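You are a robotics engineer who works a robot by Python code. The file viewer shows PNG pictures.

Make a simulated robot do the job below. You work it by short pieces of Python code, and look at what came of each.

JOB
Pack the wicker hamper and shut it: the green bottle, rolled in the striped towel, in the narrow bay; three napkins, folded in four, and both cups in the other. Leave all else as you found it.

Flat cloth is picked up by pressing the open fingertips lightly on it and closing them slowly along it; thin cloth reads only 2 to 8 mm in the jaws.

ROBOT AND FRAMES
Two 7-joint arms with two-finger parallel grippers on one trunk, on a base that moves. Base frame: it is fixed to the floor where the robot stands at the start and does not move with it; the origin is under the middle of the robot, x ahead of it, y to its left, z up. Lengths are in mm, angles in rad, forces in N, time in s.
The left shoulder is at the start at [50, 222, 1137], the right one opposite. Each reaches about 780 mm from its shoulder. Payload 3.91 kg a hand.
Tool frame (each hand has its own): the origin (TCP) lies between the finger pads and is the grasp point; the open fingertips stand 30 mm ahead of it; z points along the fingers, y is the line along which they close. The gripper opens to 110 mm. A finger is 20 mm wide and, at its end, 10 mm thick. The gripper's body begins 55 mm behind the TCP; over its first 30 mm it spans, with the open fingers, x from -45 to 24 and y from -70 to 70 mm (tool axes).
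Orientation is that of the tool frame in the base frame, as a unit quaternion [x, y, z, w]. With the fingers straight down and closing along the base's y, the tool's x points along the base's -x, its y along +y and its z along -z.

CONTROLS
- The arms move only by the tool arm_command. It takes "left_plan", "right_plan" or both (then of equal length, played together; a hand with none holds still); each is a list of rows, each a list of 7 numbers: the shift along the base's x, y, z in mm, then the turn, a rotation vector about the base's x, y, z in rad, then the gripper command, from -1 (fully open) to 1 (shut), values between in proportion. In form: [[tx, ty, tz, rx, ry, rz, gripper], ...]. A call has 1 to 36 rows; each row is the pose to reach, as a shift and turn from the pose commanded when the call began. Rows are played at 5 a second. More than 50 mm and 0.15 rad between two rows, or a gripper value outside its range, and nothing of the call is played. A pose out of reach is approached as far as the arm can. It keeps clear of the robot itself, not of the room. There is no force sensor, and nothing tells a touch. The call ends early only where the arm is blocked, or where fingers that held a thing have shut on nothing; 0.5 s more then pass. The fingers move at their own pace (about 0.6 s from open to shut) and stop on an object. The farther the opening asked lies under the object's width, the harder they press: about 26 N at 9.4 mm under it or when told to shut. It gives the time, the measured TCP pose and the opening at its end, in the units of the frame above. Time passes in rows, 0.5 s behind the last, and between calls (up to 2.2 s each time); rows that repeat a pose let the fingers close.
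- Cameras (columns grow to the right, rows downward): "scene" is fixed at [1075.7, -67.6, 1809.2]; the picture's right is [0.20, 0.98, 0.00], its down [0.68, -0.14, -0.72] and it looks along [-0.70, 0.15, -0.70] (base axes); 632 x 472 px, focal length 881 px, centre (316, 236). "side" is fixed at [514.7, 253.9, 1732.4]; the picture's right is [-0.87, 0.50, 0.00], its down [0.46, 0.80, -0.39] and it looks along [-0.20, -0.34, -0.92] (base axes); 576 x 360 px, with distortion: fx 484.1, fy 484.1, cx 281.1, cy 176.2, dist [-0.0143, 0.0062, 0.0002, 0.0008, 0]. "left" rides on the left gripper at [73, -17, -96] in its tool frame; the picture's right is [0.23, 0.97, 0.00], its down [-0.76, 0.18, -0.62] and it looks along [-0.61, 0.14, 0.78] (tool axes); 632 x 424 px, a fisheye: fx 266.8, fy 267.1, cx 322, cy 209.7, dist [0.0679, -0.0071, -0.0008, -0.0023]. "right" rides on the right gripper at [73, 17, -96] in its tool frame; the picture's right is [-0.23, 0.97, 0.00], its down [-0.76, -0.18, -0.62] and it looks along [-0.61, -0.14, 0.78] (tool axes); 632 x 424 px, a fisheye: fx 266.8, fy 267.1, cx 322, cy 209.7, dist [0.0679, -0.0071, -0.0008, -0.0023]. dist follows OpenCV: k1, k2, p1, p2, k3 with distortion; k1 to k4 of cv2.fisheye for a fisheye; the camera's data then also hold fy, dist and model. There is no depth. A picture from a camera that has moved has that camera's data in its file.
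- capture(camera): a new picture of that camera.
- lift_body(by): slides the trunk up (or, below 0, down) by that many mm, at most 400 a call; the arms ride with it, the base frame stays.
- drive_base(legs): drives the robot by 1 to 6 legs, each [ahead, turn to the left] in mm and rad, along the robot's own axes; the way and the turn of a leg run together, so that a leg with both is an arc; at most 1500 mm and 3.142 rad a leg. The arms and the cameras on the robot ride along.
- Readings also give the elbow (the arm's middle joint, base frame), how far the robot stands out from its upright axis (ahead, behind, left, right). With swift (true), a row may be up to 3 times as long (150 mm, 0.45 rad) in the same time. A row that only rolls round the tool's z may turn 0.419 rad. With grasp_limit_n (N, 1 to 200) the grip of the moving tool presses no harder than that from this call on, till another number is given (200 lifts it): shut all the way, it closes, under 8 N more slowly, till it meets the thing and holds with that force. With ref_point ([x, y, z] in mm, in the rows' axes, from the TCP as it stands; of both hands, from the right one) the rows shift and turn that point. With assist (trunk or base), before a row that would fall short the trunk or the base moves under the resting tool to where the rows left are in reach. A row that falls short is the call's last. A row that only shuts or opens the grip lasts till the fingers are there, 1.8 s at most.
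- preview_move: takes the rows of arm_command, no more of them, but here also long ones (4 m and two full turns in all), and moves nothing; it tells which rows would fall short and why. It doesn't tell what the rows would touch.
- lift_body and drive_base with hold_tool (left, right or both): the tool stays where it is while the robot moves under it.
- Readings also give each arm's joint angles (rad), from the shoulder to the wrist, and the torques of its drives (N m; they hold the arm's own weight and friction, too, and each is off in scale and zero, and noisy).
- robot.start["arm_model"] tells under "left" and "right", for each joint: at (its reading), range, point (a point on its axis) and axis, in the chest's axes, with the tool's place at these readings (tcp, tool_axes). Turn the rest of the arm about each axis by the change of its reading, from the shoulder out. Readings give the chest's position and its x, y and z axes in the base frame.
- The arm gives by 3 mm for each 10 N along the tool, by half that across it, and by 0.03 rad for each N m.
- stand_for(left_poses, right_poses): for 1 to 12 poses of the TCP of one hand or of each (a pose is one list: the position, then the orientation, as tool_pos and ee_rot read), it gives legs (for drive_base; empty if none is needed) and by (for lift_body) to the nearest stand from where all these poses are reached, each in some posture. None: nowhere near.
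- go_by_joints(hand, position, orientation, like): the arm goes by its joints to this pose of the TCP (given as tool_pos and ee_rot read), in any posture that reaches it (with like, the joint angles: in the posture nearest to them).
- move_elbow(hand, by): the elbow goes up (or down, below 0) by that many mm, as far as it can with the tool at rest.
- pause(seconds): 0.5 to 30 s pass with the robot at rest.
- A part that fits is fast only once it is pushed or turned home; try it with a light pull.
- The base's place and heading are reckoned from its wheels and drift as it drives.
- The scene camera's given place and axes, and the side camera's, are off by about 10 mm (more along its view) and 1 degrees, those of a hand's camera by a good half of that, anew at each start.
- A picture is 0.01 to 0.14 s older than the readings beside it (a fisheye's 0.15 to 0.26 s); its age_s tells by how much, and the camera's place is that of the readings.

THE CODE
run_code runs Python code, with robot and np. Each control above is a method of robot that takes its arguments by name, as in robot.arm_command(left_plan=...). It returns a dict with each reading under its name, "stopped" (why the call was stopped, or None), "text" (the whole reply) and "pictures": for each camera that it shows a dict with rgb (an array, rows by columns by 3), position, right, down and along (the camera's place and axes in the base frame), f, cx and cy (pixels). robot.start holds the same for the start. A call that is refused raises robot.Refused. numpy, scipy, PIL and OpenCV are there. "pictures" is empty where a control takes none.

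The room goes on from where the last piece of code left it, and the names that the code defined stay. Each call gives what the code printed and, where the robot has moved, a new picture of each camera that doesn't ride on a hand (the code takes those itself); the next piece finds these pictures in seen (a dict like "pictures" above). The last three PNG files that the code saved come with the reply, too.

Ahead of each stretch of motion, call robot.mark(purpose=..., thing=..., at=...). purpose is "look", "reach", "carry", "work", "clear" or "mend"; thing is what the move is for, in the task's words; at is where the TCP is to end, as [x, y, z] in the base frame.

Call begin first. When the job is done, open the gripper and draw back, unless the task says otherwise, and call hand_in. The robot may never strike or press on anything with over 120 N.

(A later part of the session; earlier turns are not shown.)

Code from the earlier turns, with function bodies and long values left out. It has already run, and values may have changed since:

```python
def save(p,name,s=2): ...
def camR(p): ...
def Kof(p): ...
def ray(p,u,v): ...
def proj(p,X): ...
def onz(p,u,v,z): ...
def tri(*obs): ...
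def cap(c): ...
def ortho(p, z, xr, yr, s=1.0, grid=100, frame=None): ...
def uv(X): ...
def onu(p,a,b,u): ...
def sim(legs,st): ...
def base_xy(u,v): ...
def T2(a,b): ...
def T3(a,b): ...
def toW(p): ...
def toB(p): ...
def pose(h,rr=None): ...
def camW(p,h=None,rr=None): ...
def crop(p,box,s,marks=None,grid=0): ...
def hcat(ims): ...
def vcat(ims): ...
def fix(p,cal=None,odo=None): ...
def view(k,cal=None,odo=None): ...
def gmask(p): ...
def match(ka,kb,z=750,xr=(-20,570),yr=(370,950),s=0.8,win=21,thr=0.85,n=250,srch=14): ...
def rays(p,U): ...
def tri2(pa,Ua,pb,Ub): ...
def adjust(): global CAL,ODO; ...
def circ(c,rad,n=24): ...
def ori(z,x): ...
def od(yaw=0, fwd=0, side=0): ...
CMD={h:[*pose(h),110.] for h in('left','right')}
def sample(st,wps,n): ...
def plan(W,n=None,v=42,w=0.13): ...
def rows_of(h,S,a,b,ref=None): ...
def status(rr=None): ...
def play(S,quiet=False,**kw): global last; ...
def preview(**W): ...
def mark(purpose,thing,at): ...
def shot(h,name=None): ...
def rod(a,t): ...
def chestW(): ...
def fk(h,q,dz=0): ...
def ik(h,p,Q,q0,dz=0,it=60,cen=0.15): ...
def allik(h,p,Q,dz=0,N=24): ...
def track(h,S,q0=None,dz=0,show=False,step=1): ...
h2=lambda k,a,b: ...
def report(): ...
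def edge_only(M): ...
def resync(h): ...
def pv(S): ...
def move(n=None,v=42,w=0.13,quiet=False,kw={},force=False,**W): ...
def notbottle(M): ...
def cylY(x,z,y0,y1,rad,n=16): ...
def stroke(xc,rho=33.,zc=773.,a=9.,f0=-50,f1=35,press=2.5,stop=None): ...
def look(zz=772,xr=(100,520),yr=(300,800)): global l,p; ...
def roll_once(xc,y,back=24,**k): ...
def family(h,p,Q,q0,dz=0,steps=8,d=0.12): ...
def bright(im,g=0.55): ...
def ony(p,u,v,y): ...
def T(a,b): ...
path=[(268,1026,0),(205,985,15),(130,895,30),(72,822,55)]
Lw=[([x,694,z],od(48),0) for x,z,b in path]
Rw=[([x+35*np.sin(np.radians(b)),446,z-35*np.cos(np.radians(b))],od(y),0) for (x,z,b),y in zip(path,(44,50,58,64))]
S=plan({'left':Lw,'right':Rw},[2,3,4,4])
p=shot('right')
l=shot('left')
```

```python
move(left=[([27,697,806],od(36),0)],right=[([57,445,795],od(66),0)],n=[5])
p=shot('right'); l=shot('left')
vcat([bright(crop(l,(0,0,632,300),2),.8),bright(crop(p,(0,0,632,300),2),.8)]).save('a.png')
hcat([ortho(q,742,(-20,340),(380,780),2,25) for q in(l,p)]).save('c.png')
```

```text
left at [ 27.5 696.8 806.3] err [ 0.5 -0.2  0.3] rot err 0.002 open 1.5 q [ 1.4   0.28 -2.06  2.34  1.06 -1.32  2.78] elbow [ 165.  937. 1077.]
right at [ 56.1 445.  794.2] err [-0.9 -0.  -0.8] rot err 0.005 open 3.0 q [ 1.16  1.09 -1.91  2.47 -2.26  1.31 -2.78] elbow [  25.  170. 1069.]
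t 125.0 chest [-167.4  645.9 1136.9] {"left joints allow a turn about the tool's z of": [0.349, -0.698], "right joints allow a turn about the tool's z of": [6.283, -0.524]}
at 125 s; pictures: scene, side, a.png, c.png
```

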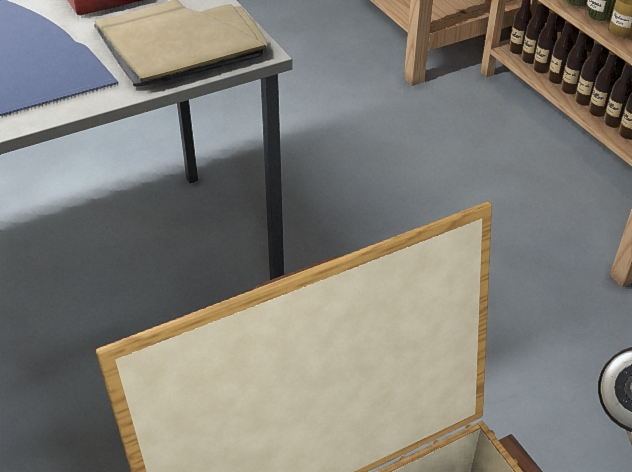

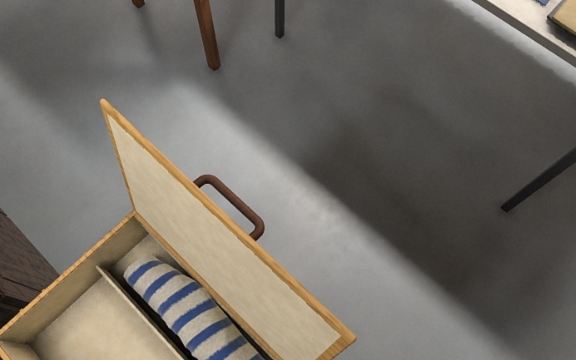

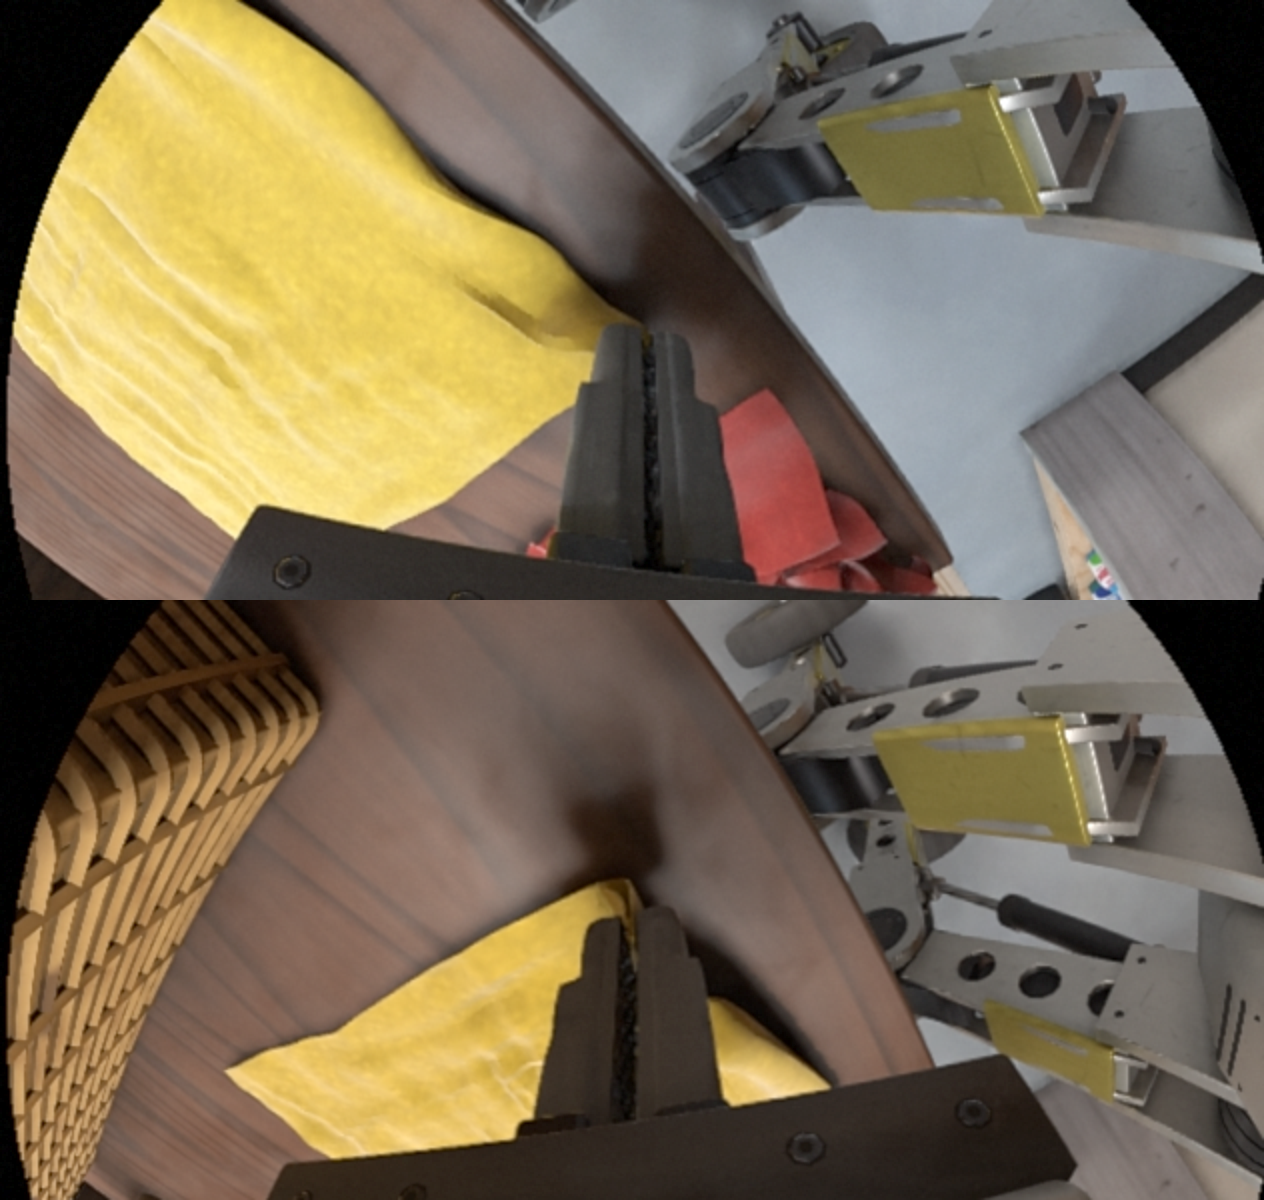

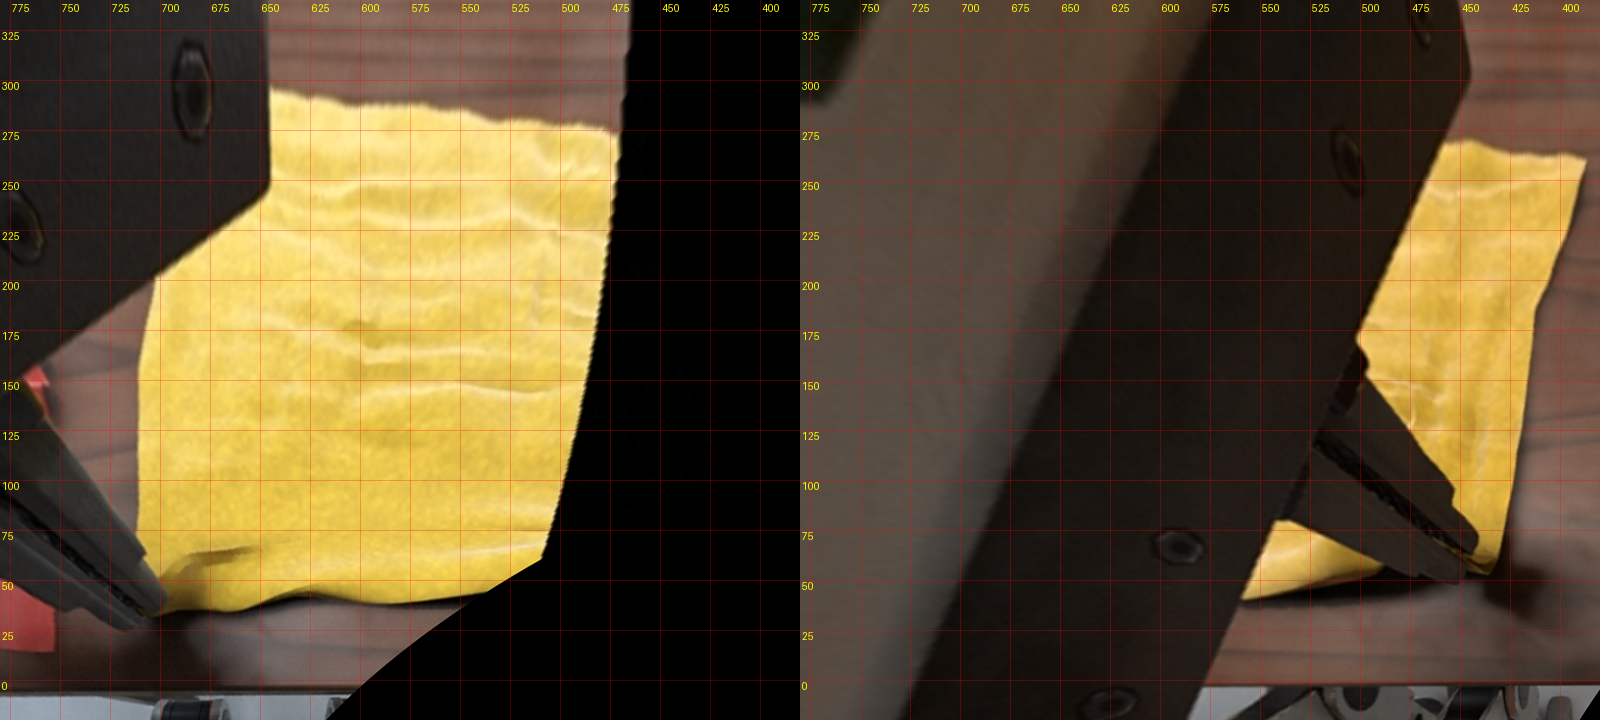

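```python
mark('clear','the yellow napkin',[250,550,850])
S=plan({'left':[([22,697,806],od(36),40),([60,697,860],od(20),40),([262,675,850],od(-98),40)],
        'right':[([52,445,796],od(66),40),([105,445,855],od(45),40),([222,412,850],od(-98),40)]},[2,3,None],w=0.14); print(pv(S)); play(S)
p=shot('right'); l=shot('left')
vcat([bright(crop(l,(0,0,632,300),2),.9),bright(crop(p,(0,0,632,300),2),.9)]).save('a.png')
hcat([ortho(q,742,(-40,340),(360,780),2,25) for q in(l,p)]).save('c.png')
```

```text
every row is in reach
left at [262.3 674.7 849.5] err [ 0.3 -0.3 -0.5] rot err 0.003 open 39.9 q [ 1.59  0.26 -1.92  1.59  1.58 -1.22 -0.4 ] elbow [ 172.  931. 1138.]
right at [221.4 412.6 848.7] err [-0.6  0.6 -1.3] rot err 0.003 open 39.5 q [ 1.23  1.02 -1.5   2.   -1.83  1.44 -0.43] elbow [  51.  183. 1081.]
t 131.3 chest [-167.3  645.9 1138.3] {"left joints allow a turn about the tool's z of": [2.443, -3.665], "right joints allow a turn about the tool's z of": [3.491, -2.618]}
at 131 s; pictures: scene, side, a.png, c.png
```

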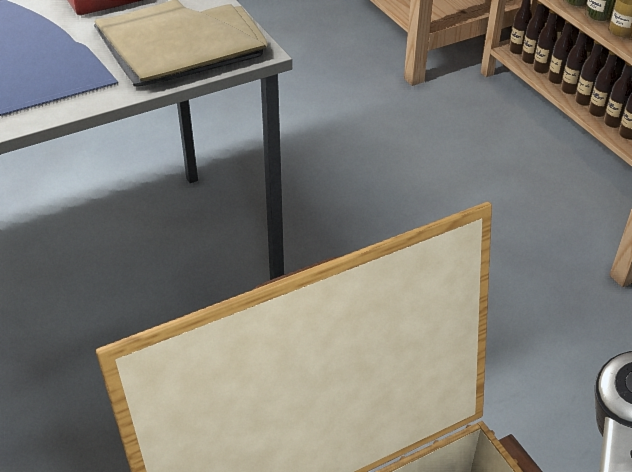

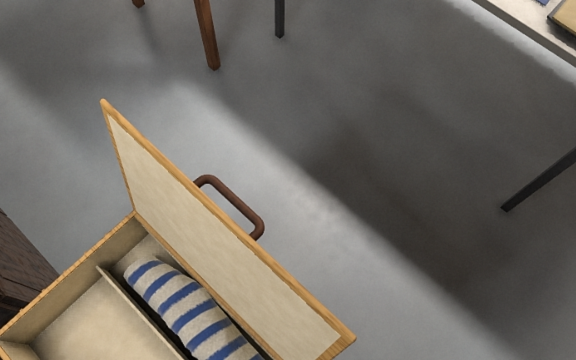

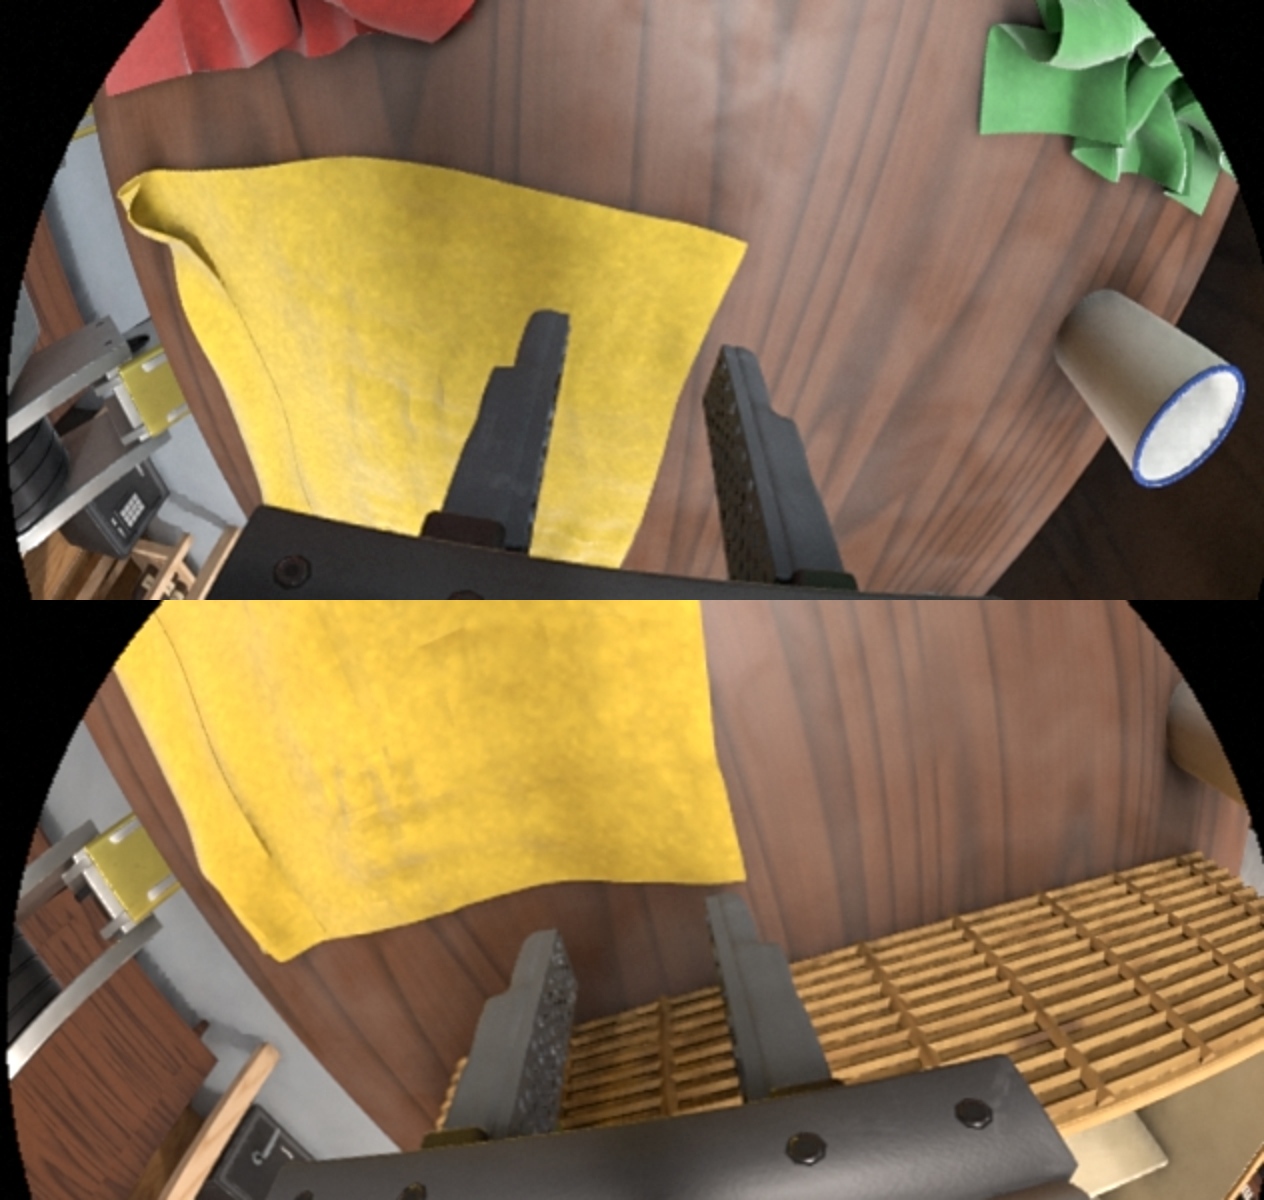

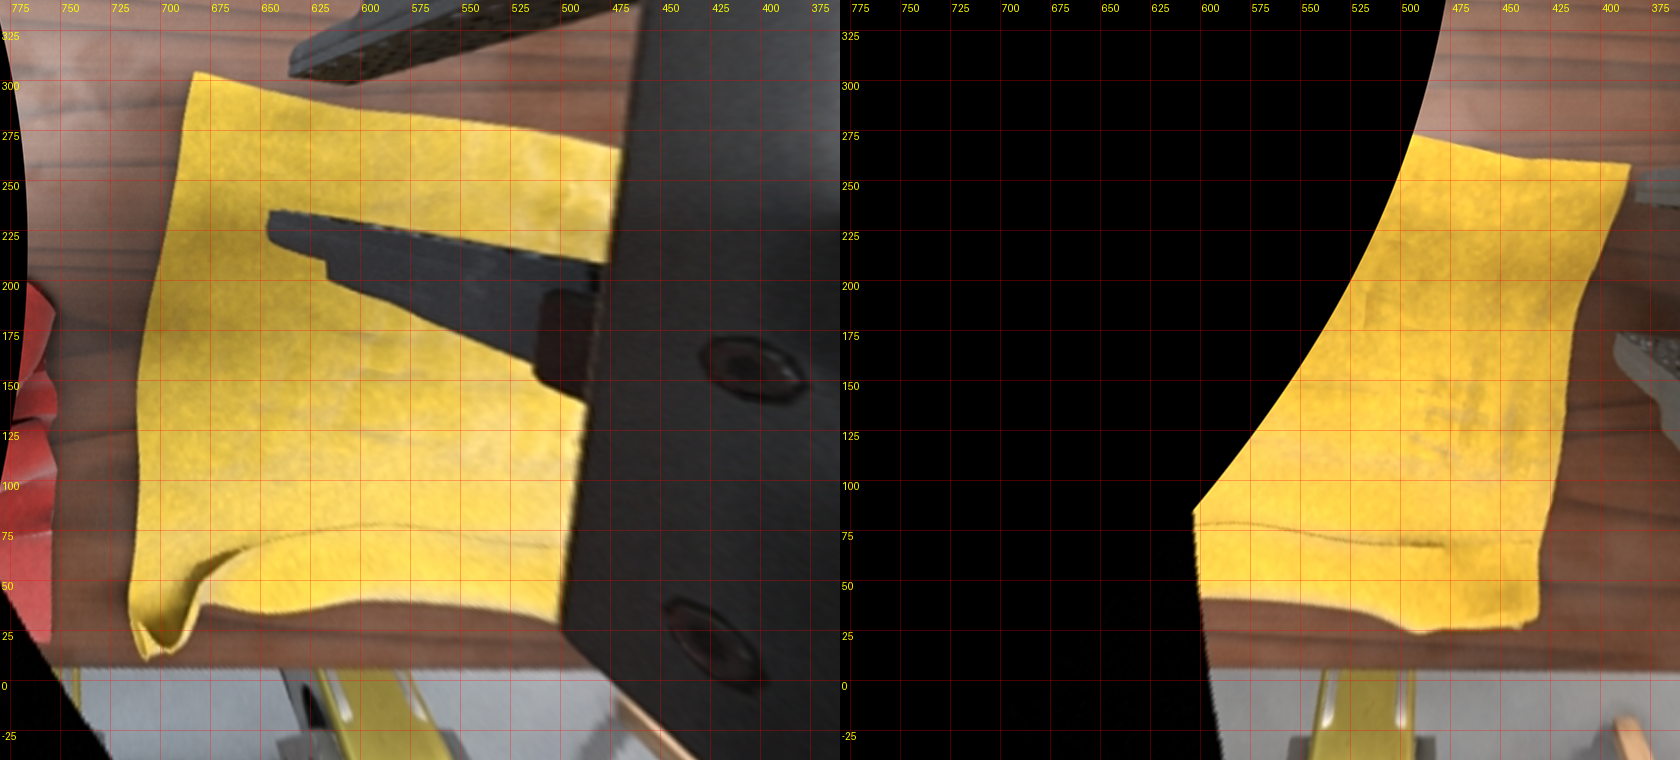

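```python
def tcp(tip,Q): return np.array(tip,float)-30*Q.apply([0,0,1])
def close_slow(n=7,**H):
    # H: hand -> shift of the TCP while closing
    W={h:[(CMD[h][0]+np.array(d)*.8,CMD[h][1],12),(CMD[h][0]+np.array(d),CMD[h][1],0),(CMD[h][0]+np.array(d)+[0,0,1.5],CMD[h][1],0)] for h,d in H.items()}
    move(n=[n,1,1],**W)
Q=od(-98.4); a=np.array([115.3,436.8,769.3]); b=np.array([153.7,695.2,769.3])
mark('reach','the yellow napkin',(a+b)/2)
move(right=[(a+[6,-1,30],Q,44),(a,Q,44)],left=[(b+[6,-1,30],Q,44),(b,Q,44)],n=[4,3])
p=shot('right'); l=shot('left'); A=hcat([crop(l,(200,60,440,260),3),crop(p,(200,60,440,260),3)])
mark('work','the yellow napkin',(a+b)/2)
close_slow(right=[-.5,-3,0],left=[.5,3,0])
p=shot('right'); l=shot('left'); vcat([A,hcat([crop(l,(200,60,440,260),3),crop(p,(200,60,440,260),3)])]).save('a.png')
```

```text
left at [154.2 695.1 771.1] err [ 0.5 -0.1  1.8] rot err 0.003 open 42.9 q [ 1.48  0.31 -2.11  1.92  1.27 -1.08 -0.03] elbow [ 166.  946. 1102.]
right at [114.8 437.6 771.3] err [-0.5  0.8  2. ] rot err 0.007 open 42.6 q [ 1.02  1.05 -1.68  2.24 -2.18  1.3  -0.12] elbow [  25.  177. 1049.]
t 133.0 chest [-168.   646.1 1137.6] {"left joints allow a turn about the tool's z of": [2.967, -3.84], "right joints allow a turn about the tool's z of": [3.316, -3.142]}
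left at [154.8 698.2 771.2] err [ 0.6 -0.   0.4] rot err 0.004 open 1.9 q [ 1.48  0.32 -2.1   1.92  1.27 -1.08 -0.03] elbow [ 165.  950. 1102.]
right at [114.3 434.8 771.3] err [-0.5  1.   0.5] rot err 0.009 open 1.9 q [ 1.02  1.06 -1.68  2.25 -2.18  1.3  -0.13] elbow [  24.  175. 1050.]
t 150.7 chest [-167.5  646.  1137. ] {"left joints allow a turn about the tool's z of": [2.967, -3.84], "right joints allow a turn about the tool's z of": [3.316, -3.142]}
at 151 s; pictures: scene, side, a.png
```

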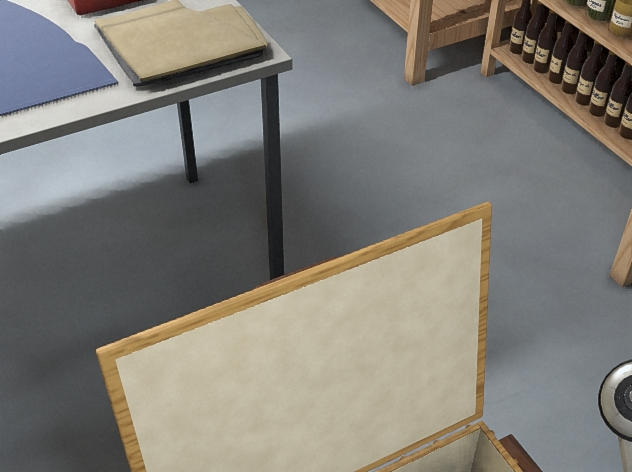

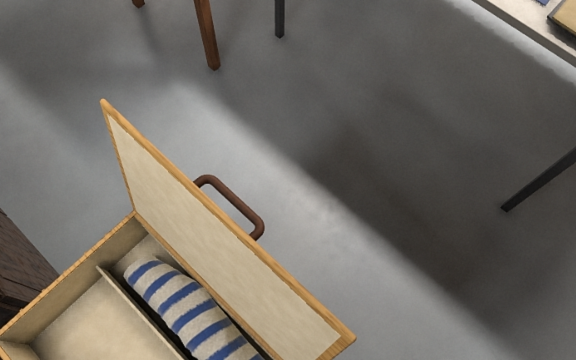

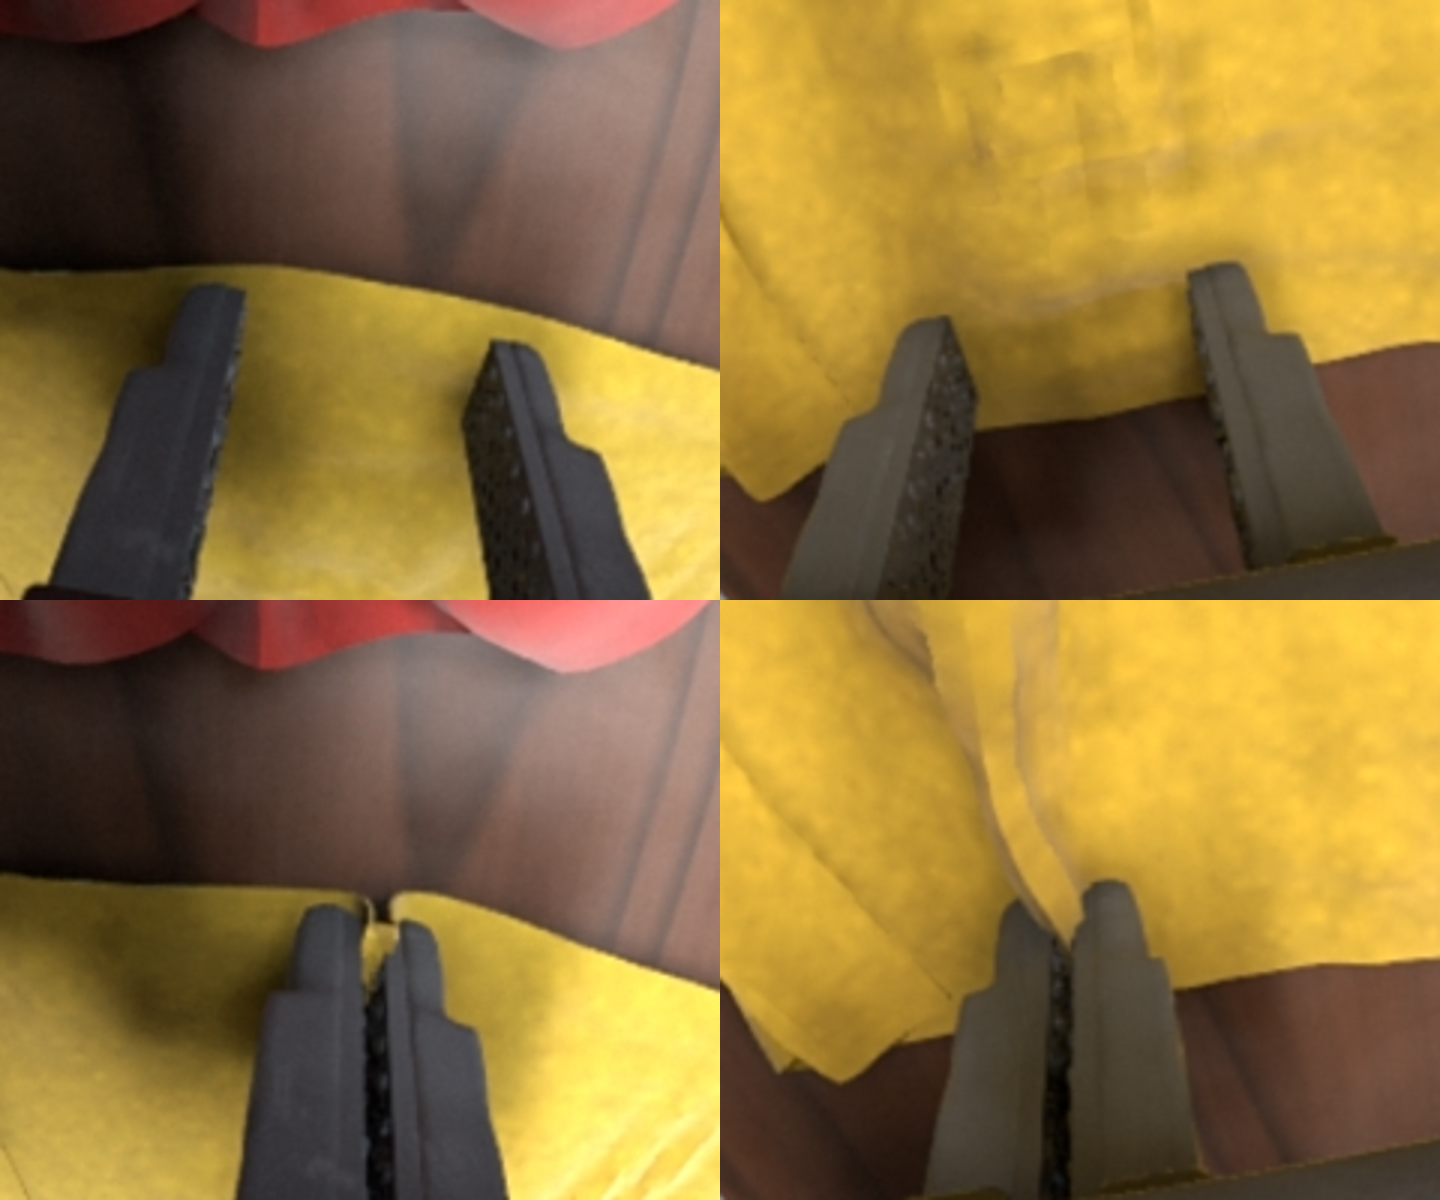

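```python
a=CMD['right'][0].copy(); b=CMD['left'][0].copy(); sep=np.linalg.norm(a-b); print(sep)
yc=570; yr,yl=yc-sep/2,yc+sep/2; Q=od(-90)
mark('work','the yellow napkin',[325,yc,945])
move(right=[(a+[25,0,130],od(-97),0),([325,yr,950],Q,0)],left=[(b+[20,0,130],od(-97),0),([325,yl,950],Q,0)],n=[5,7])
p=shot('right'); l=shot('left')
hcat([bright(crop(l,(200,0,440,290),4),.7),bright(crop(p,(200,0,440,290),4),.7)]).save('a.png')
```

```text
267.3195092020035
left at [325.1 703.4 950.1] err [ 0.1 -0.3  0.1] rot err 0.004 open 1.9 q [ 1.75  0.3  -1.83  1.4   1.78 -1.4  -0.53] elbow [ 166.  940. 1184.]
right at [324.1 436.8 949.7] err [-0.9  0.5 -0.3] rot err 0.006 open 1.9 q [ 1.46  0.75 -1.41  1.59 -1.65  1.66 -0.74] elbow [ 116.  237. 1116.]
t 153.6 chest [-167.5  645.9 1137.4] {"left joints allow a turn about the tool's z of": [2.443, -3.84], "right joints allow a turn about the tool's z of": [3.665, -2.269]}
at 154 s; pictures: scene, side, a.png
```

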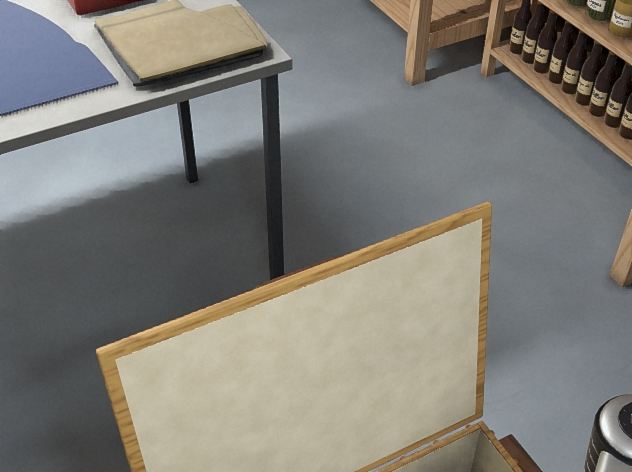

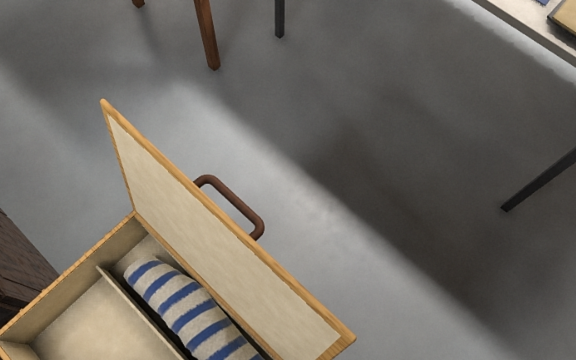

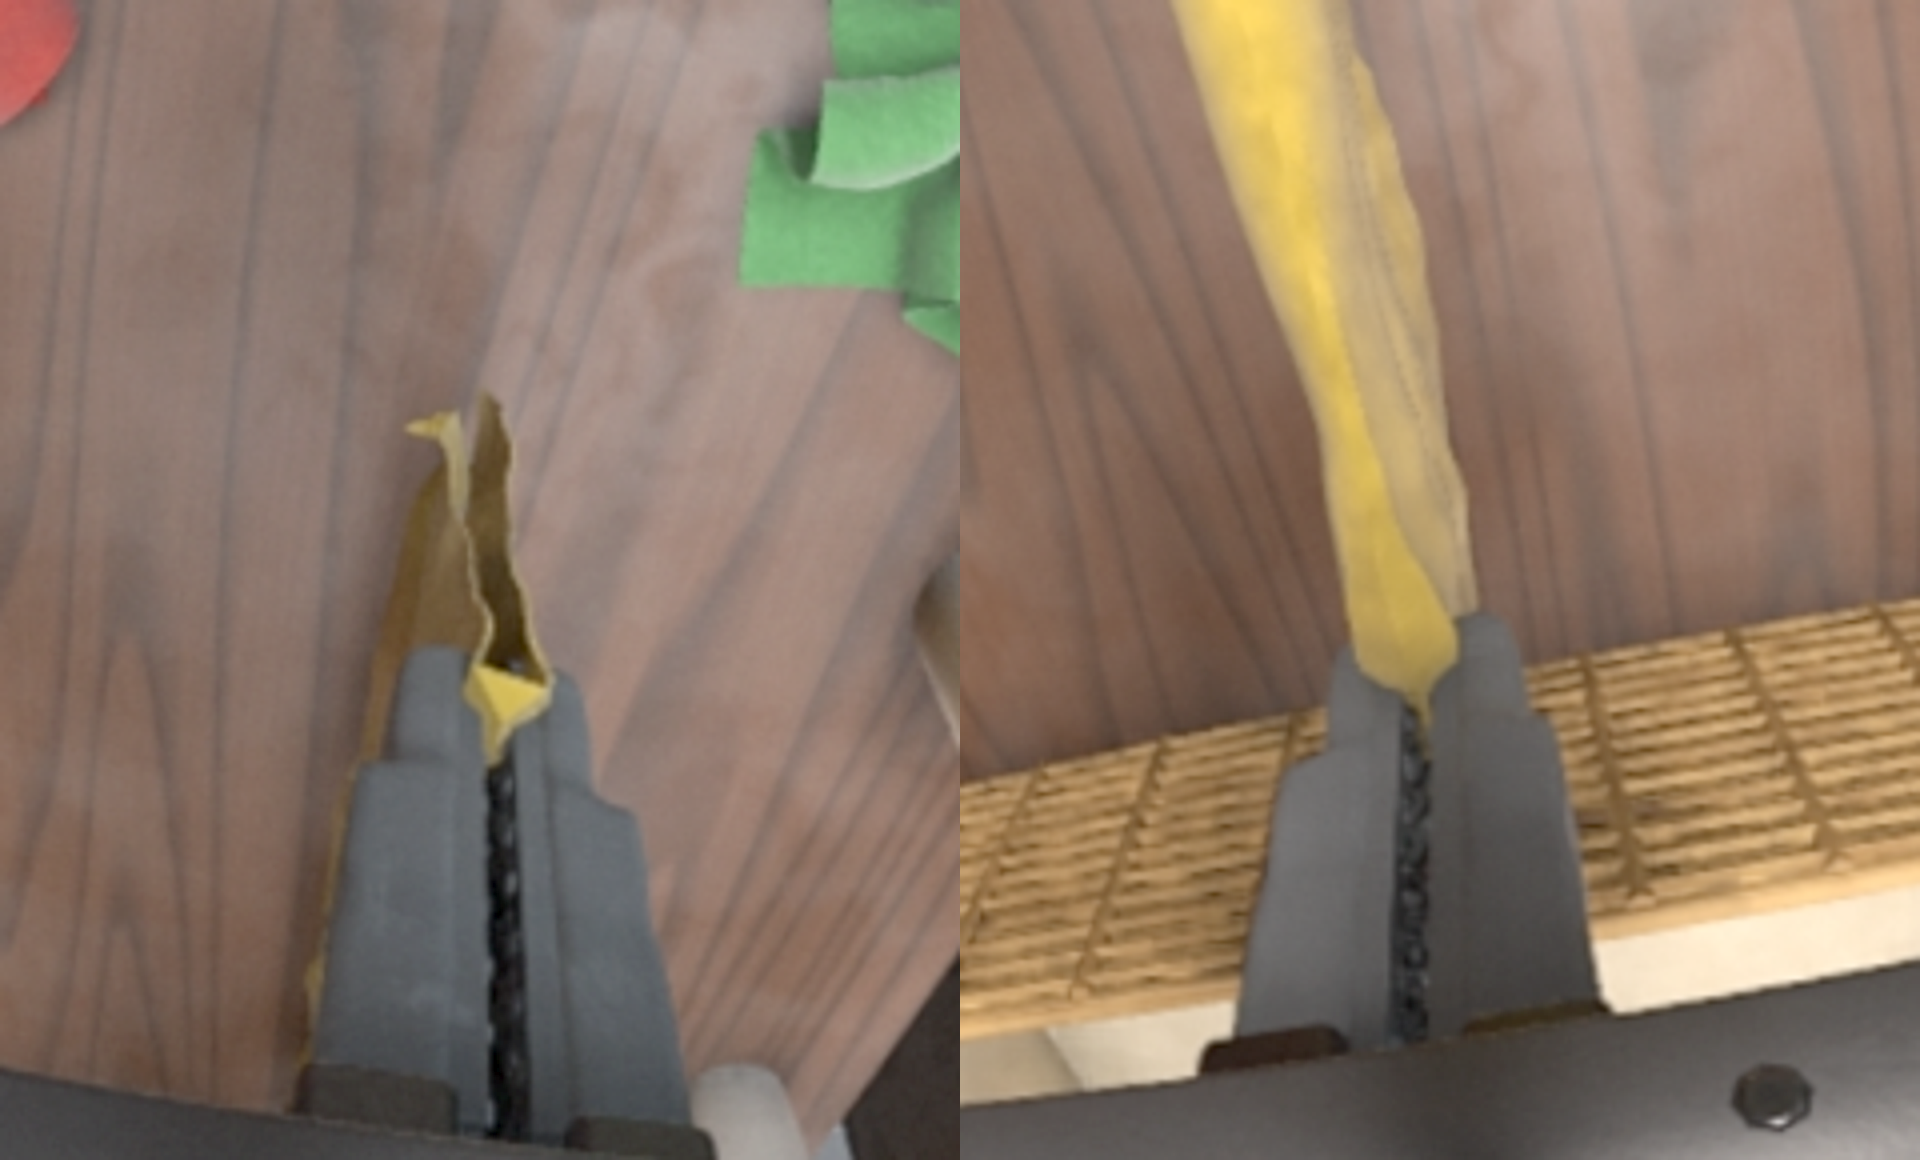

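```python
def laypath(pts,y,yaw=-90,side=0,g=0): return [(tcp([x,y,z],od(yaw,f,side)),od(yaw,f,side),g) for x,z,f in pts]
pts=[(305,872,4),(235,825,18),(165,775,32),(128,754,40)]
S=plan({'right':laypath(pts,yr),'left':laypath(pts,yl)},[2,3,3,3]); print(pv(S))
for h in S: w,m,Qs=track(h,S); print(h,w,m,Qs[-1].round(2),fk(h,Qs[-1])[2][[3,5]].round())
```

```text
right hand would fall short: row 8, 9, 10, 11 (row 8: joint 5 at its end (1 is at the shoulder); short by 9.0 mm and 0.017 rad; another posture of the arm reaches the last pose; with assist the robot looks for a place from which the rows are in reach)
right 173.5 0.02 [ 1.24  0.95 -2.43  2.49 -2.84  1.48  0.5 ] [[  56.  192. 1063.]
 [ -18.  440.  936.]]
left 0.0 0.27 [ 1.24  0.19 -2.29  2.24  0.29 -1.73  0.78] [[ 155.  913. 1029.]
 [ -13.  704.  923.]]
at 156 s; pictures: scene, side
```

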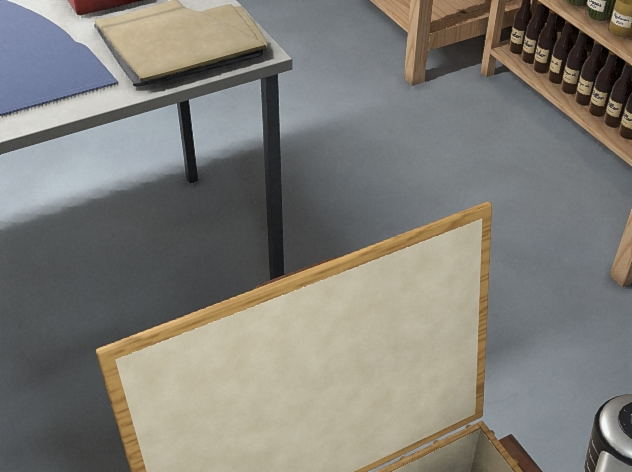

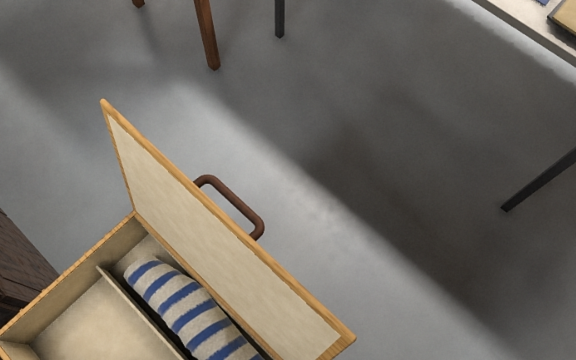

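```python
ok=False
for xe,f in[(165,30),(165,26),(175,24),(175,20)]:
    pts=[(325,874,2),(265,825,f*.45),(200,775,f*.8),(xe,752,f)]
    S=plan({'right':laypath(pts,yr),'left':laypath(pts,yl)},[2,3,3,3]); t=pv(S); w,m,Qs=track('right',S); print(xe,f,t,w,m,Qs[-1].round(2))
    if 'every row' in t and w<1: ok=True; break
assert ok
mark('work','the yellow napkin',[xe,yc,780])
play(S)
p=shot('right'); l=shot('left')
vcat([bright(crop(l,(0,0,632,300),2),.9),bright(crop(p,(0,0,632,300),2),.9)]).save('a.png')
hcat([ortho(q,743,(80,380),(380,760),2,25) for q in(l,p)]).save('c.png')
```

```text
165 30 right hand would fall short: row 11 (row 11: joint 5 at its end (1 is at the shoulder); short by 9.0 mm and 0.017 rad; another posture of the arm reaches the last pose; with assist the robot looks for a place from which the rows are in reach) 30.9 0.02 [ 0.92  1.1  -1.79  2.37 -2.84  1.25  0.04]
165 26 every row is in reach 0.0 0.06 [ 0.94  1.09 -1.75  2.35 -2.8   1.24 -0.02]
left at [152.5 703.1 779.3] err [ 0.6 -0.6  0.3] rot err 0.004 open 1.9 q [ 1.46  0.27 -2.22  2.15  0.64 -1.33  0.63] elbow [ 168.  935. 1092.]
right at [151.4 436.8 778.7] err [-0.4  0.5 -0.3] rot err 0.004 open 1.9 q [ 0.89  1.09 -1.7   2.35 -2.79  1.26 -0.04] elbow [   5.  169. 1038.]
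t 158.5 chest [-167.4  646.  1137. ] {"left joints allow a turn about the tool's z of": [4.014, -3.84], "right joints allow a turn about the tool's z of": [3.491, -3.491]}
at 158 s; pictures: scene, side, a.png, c.png
```

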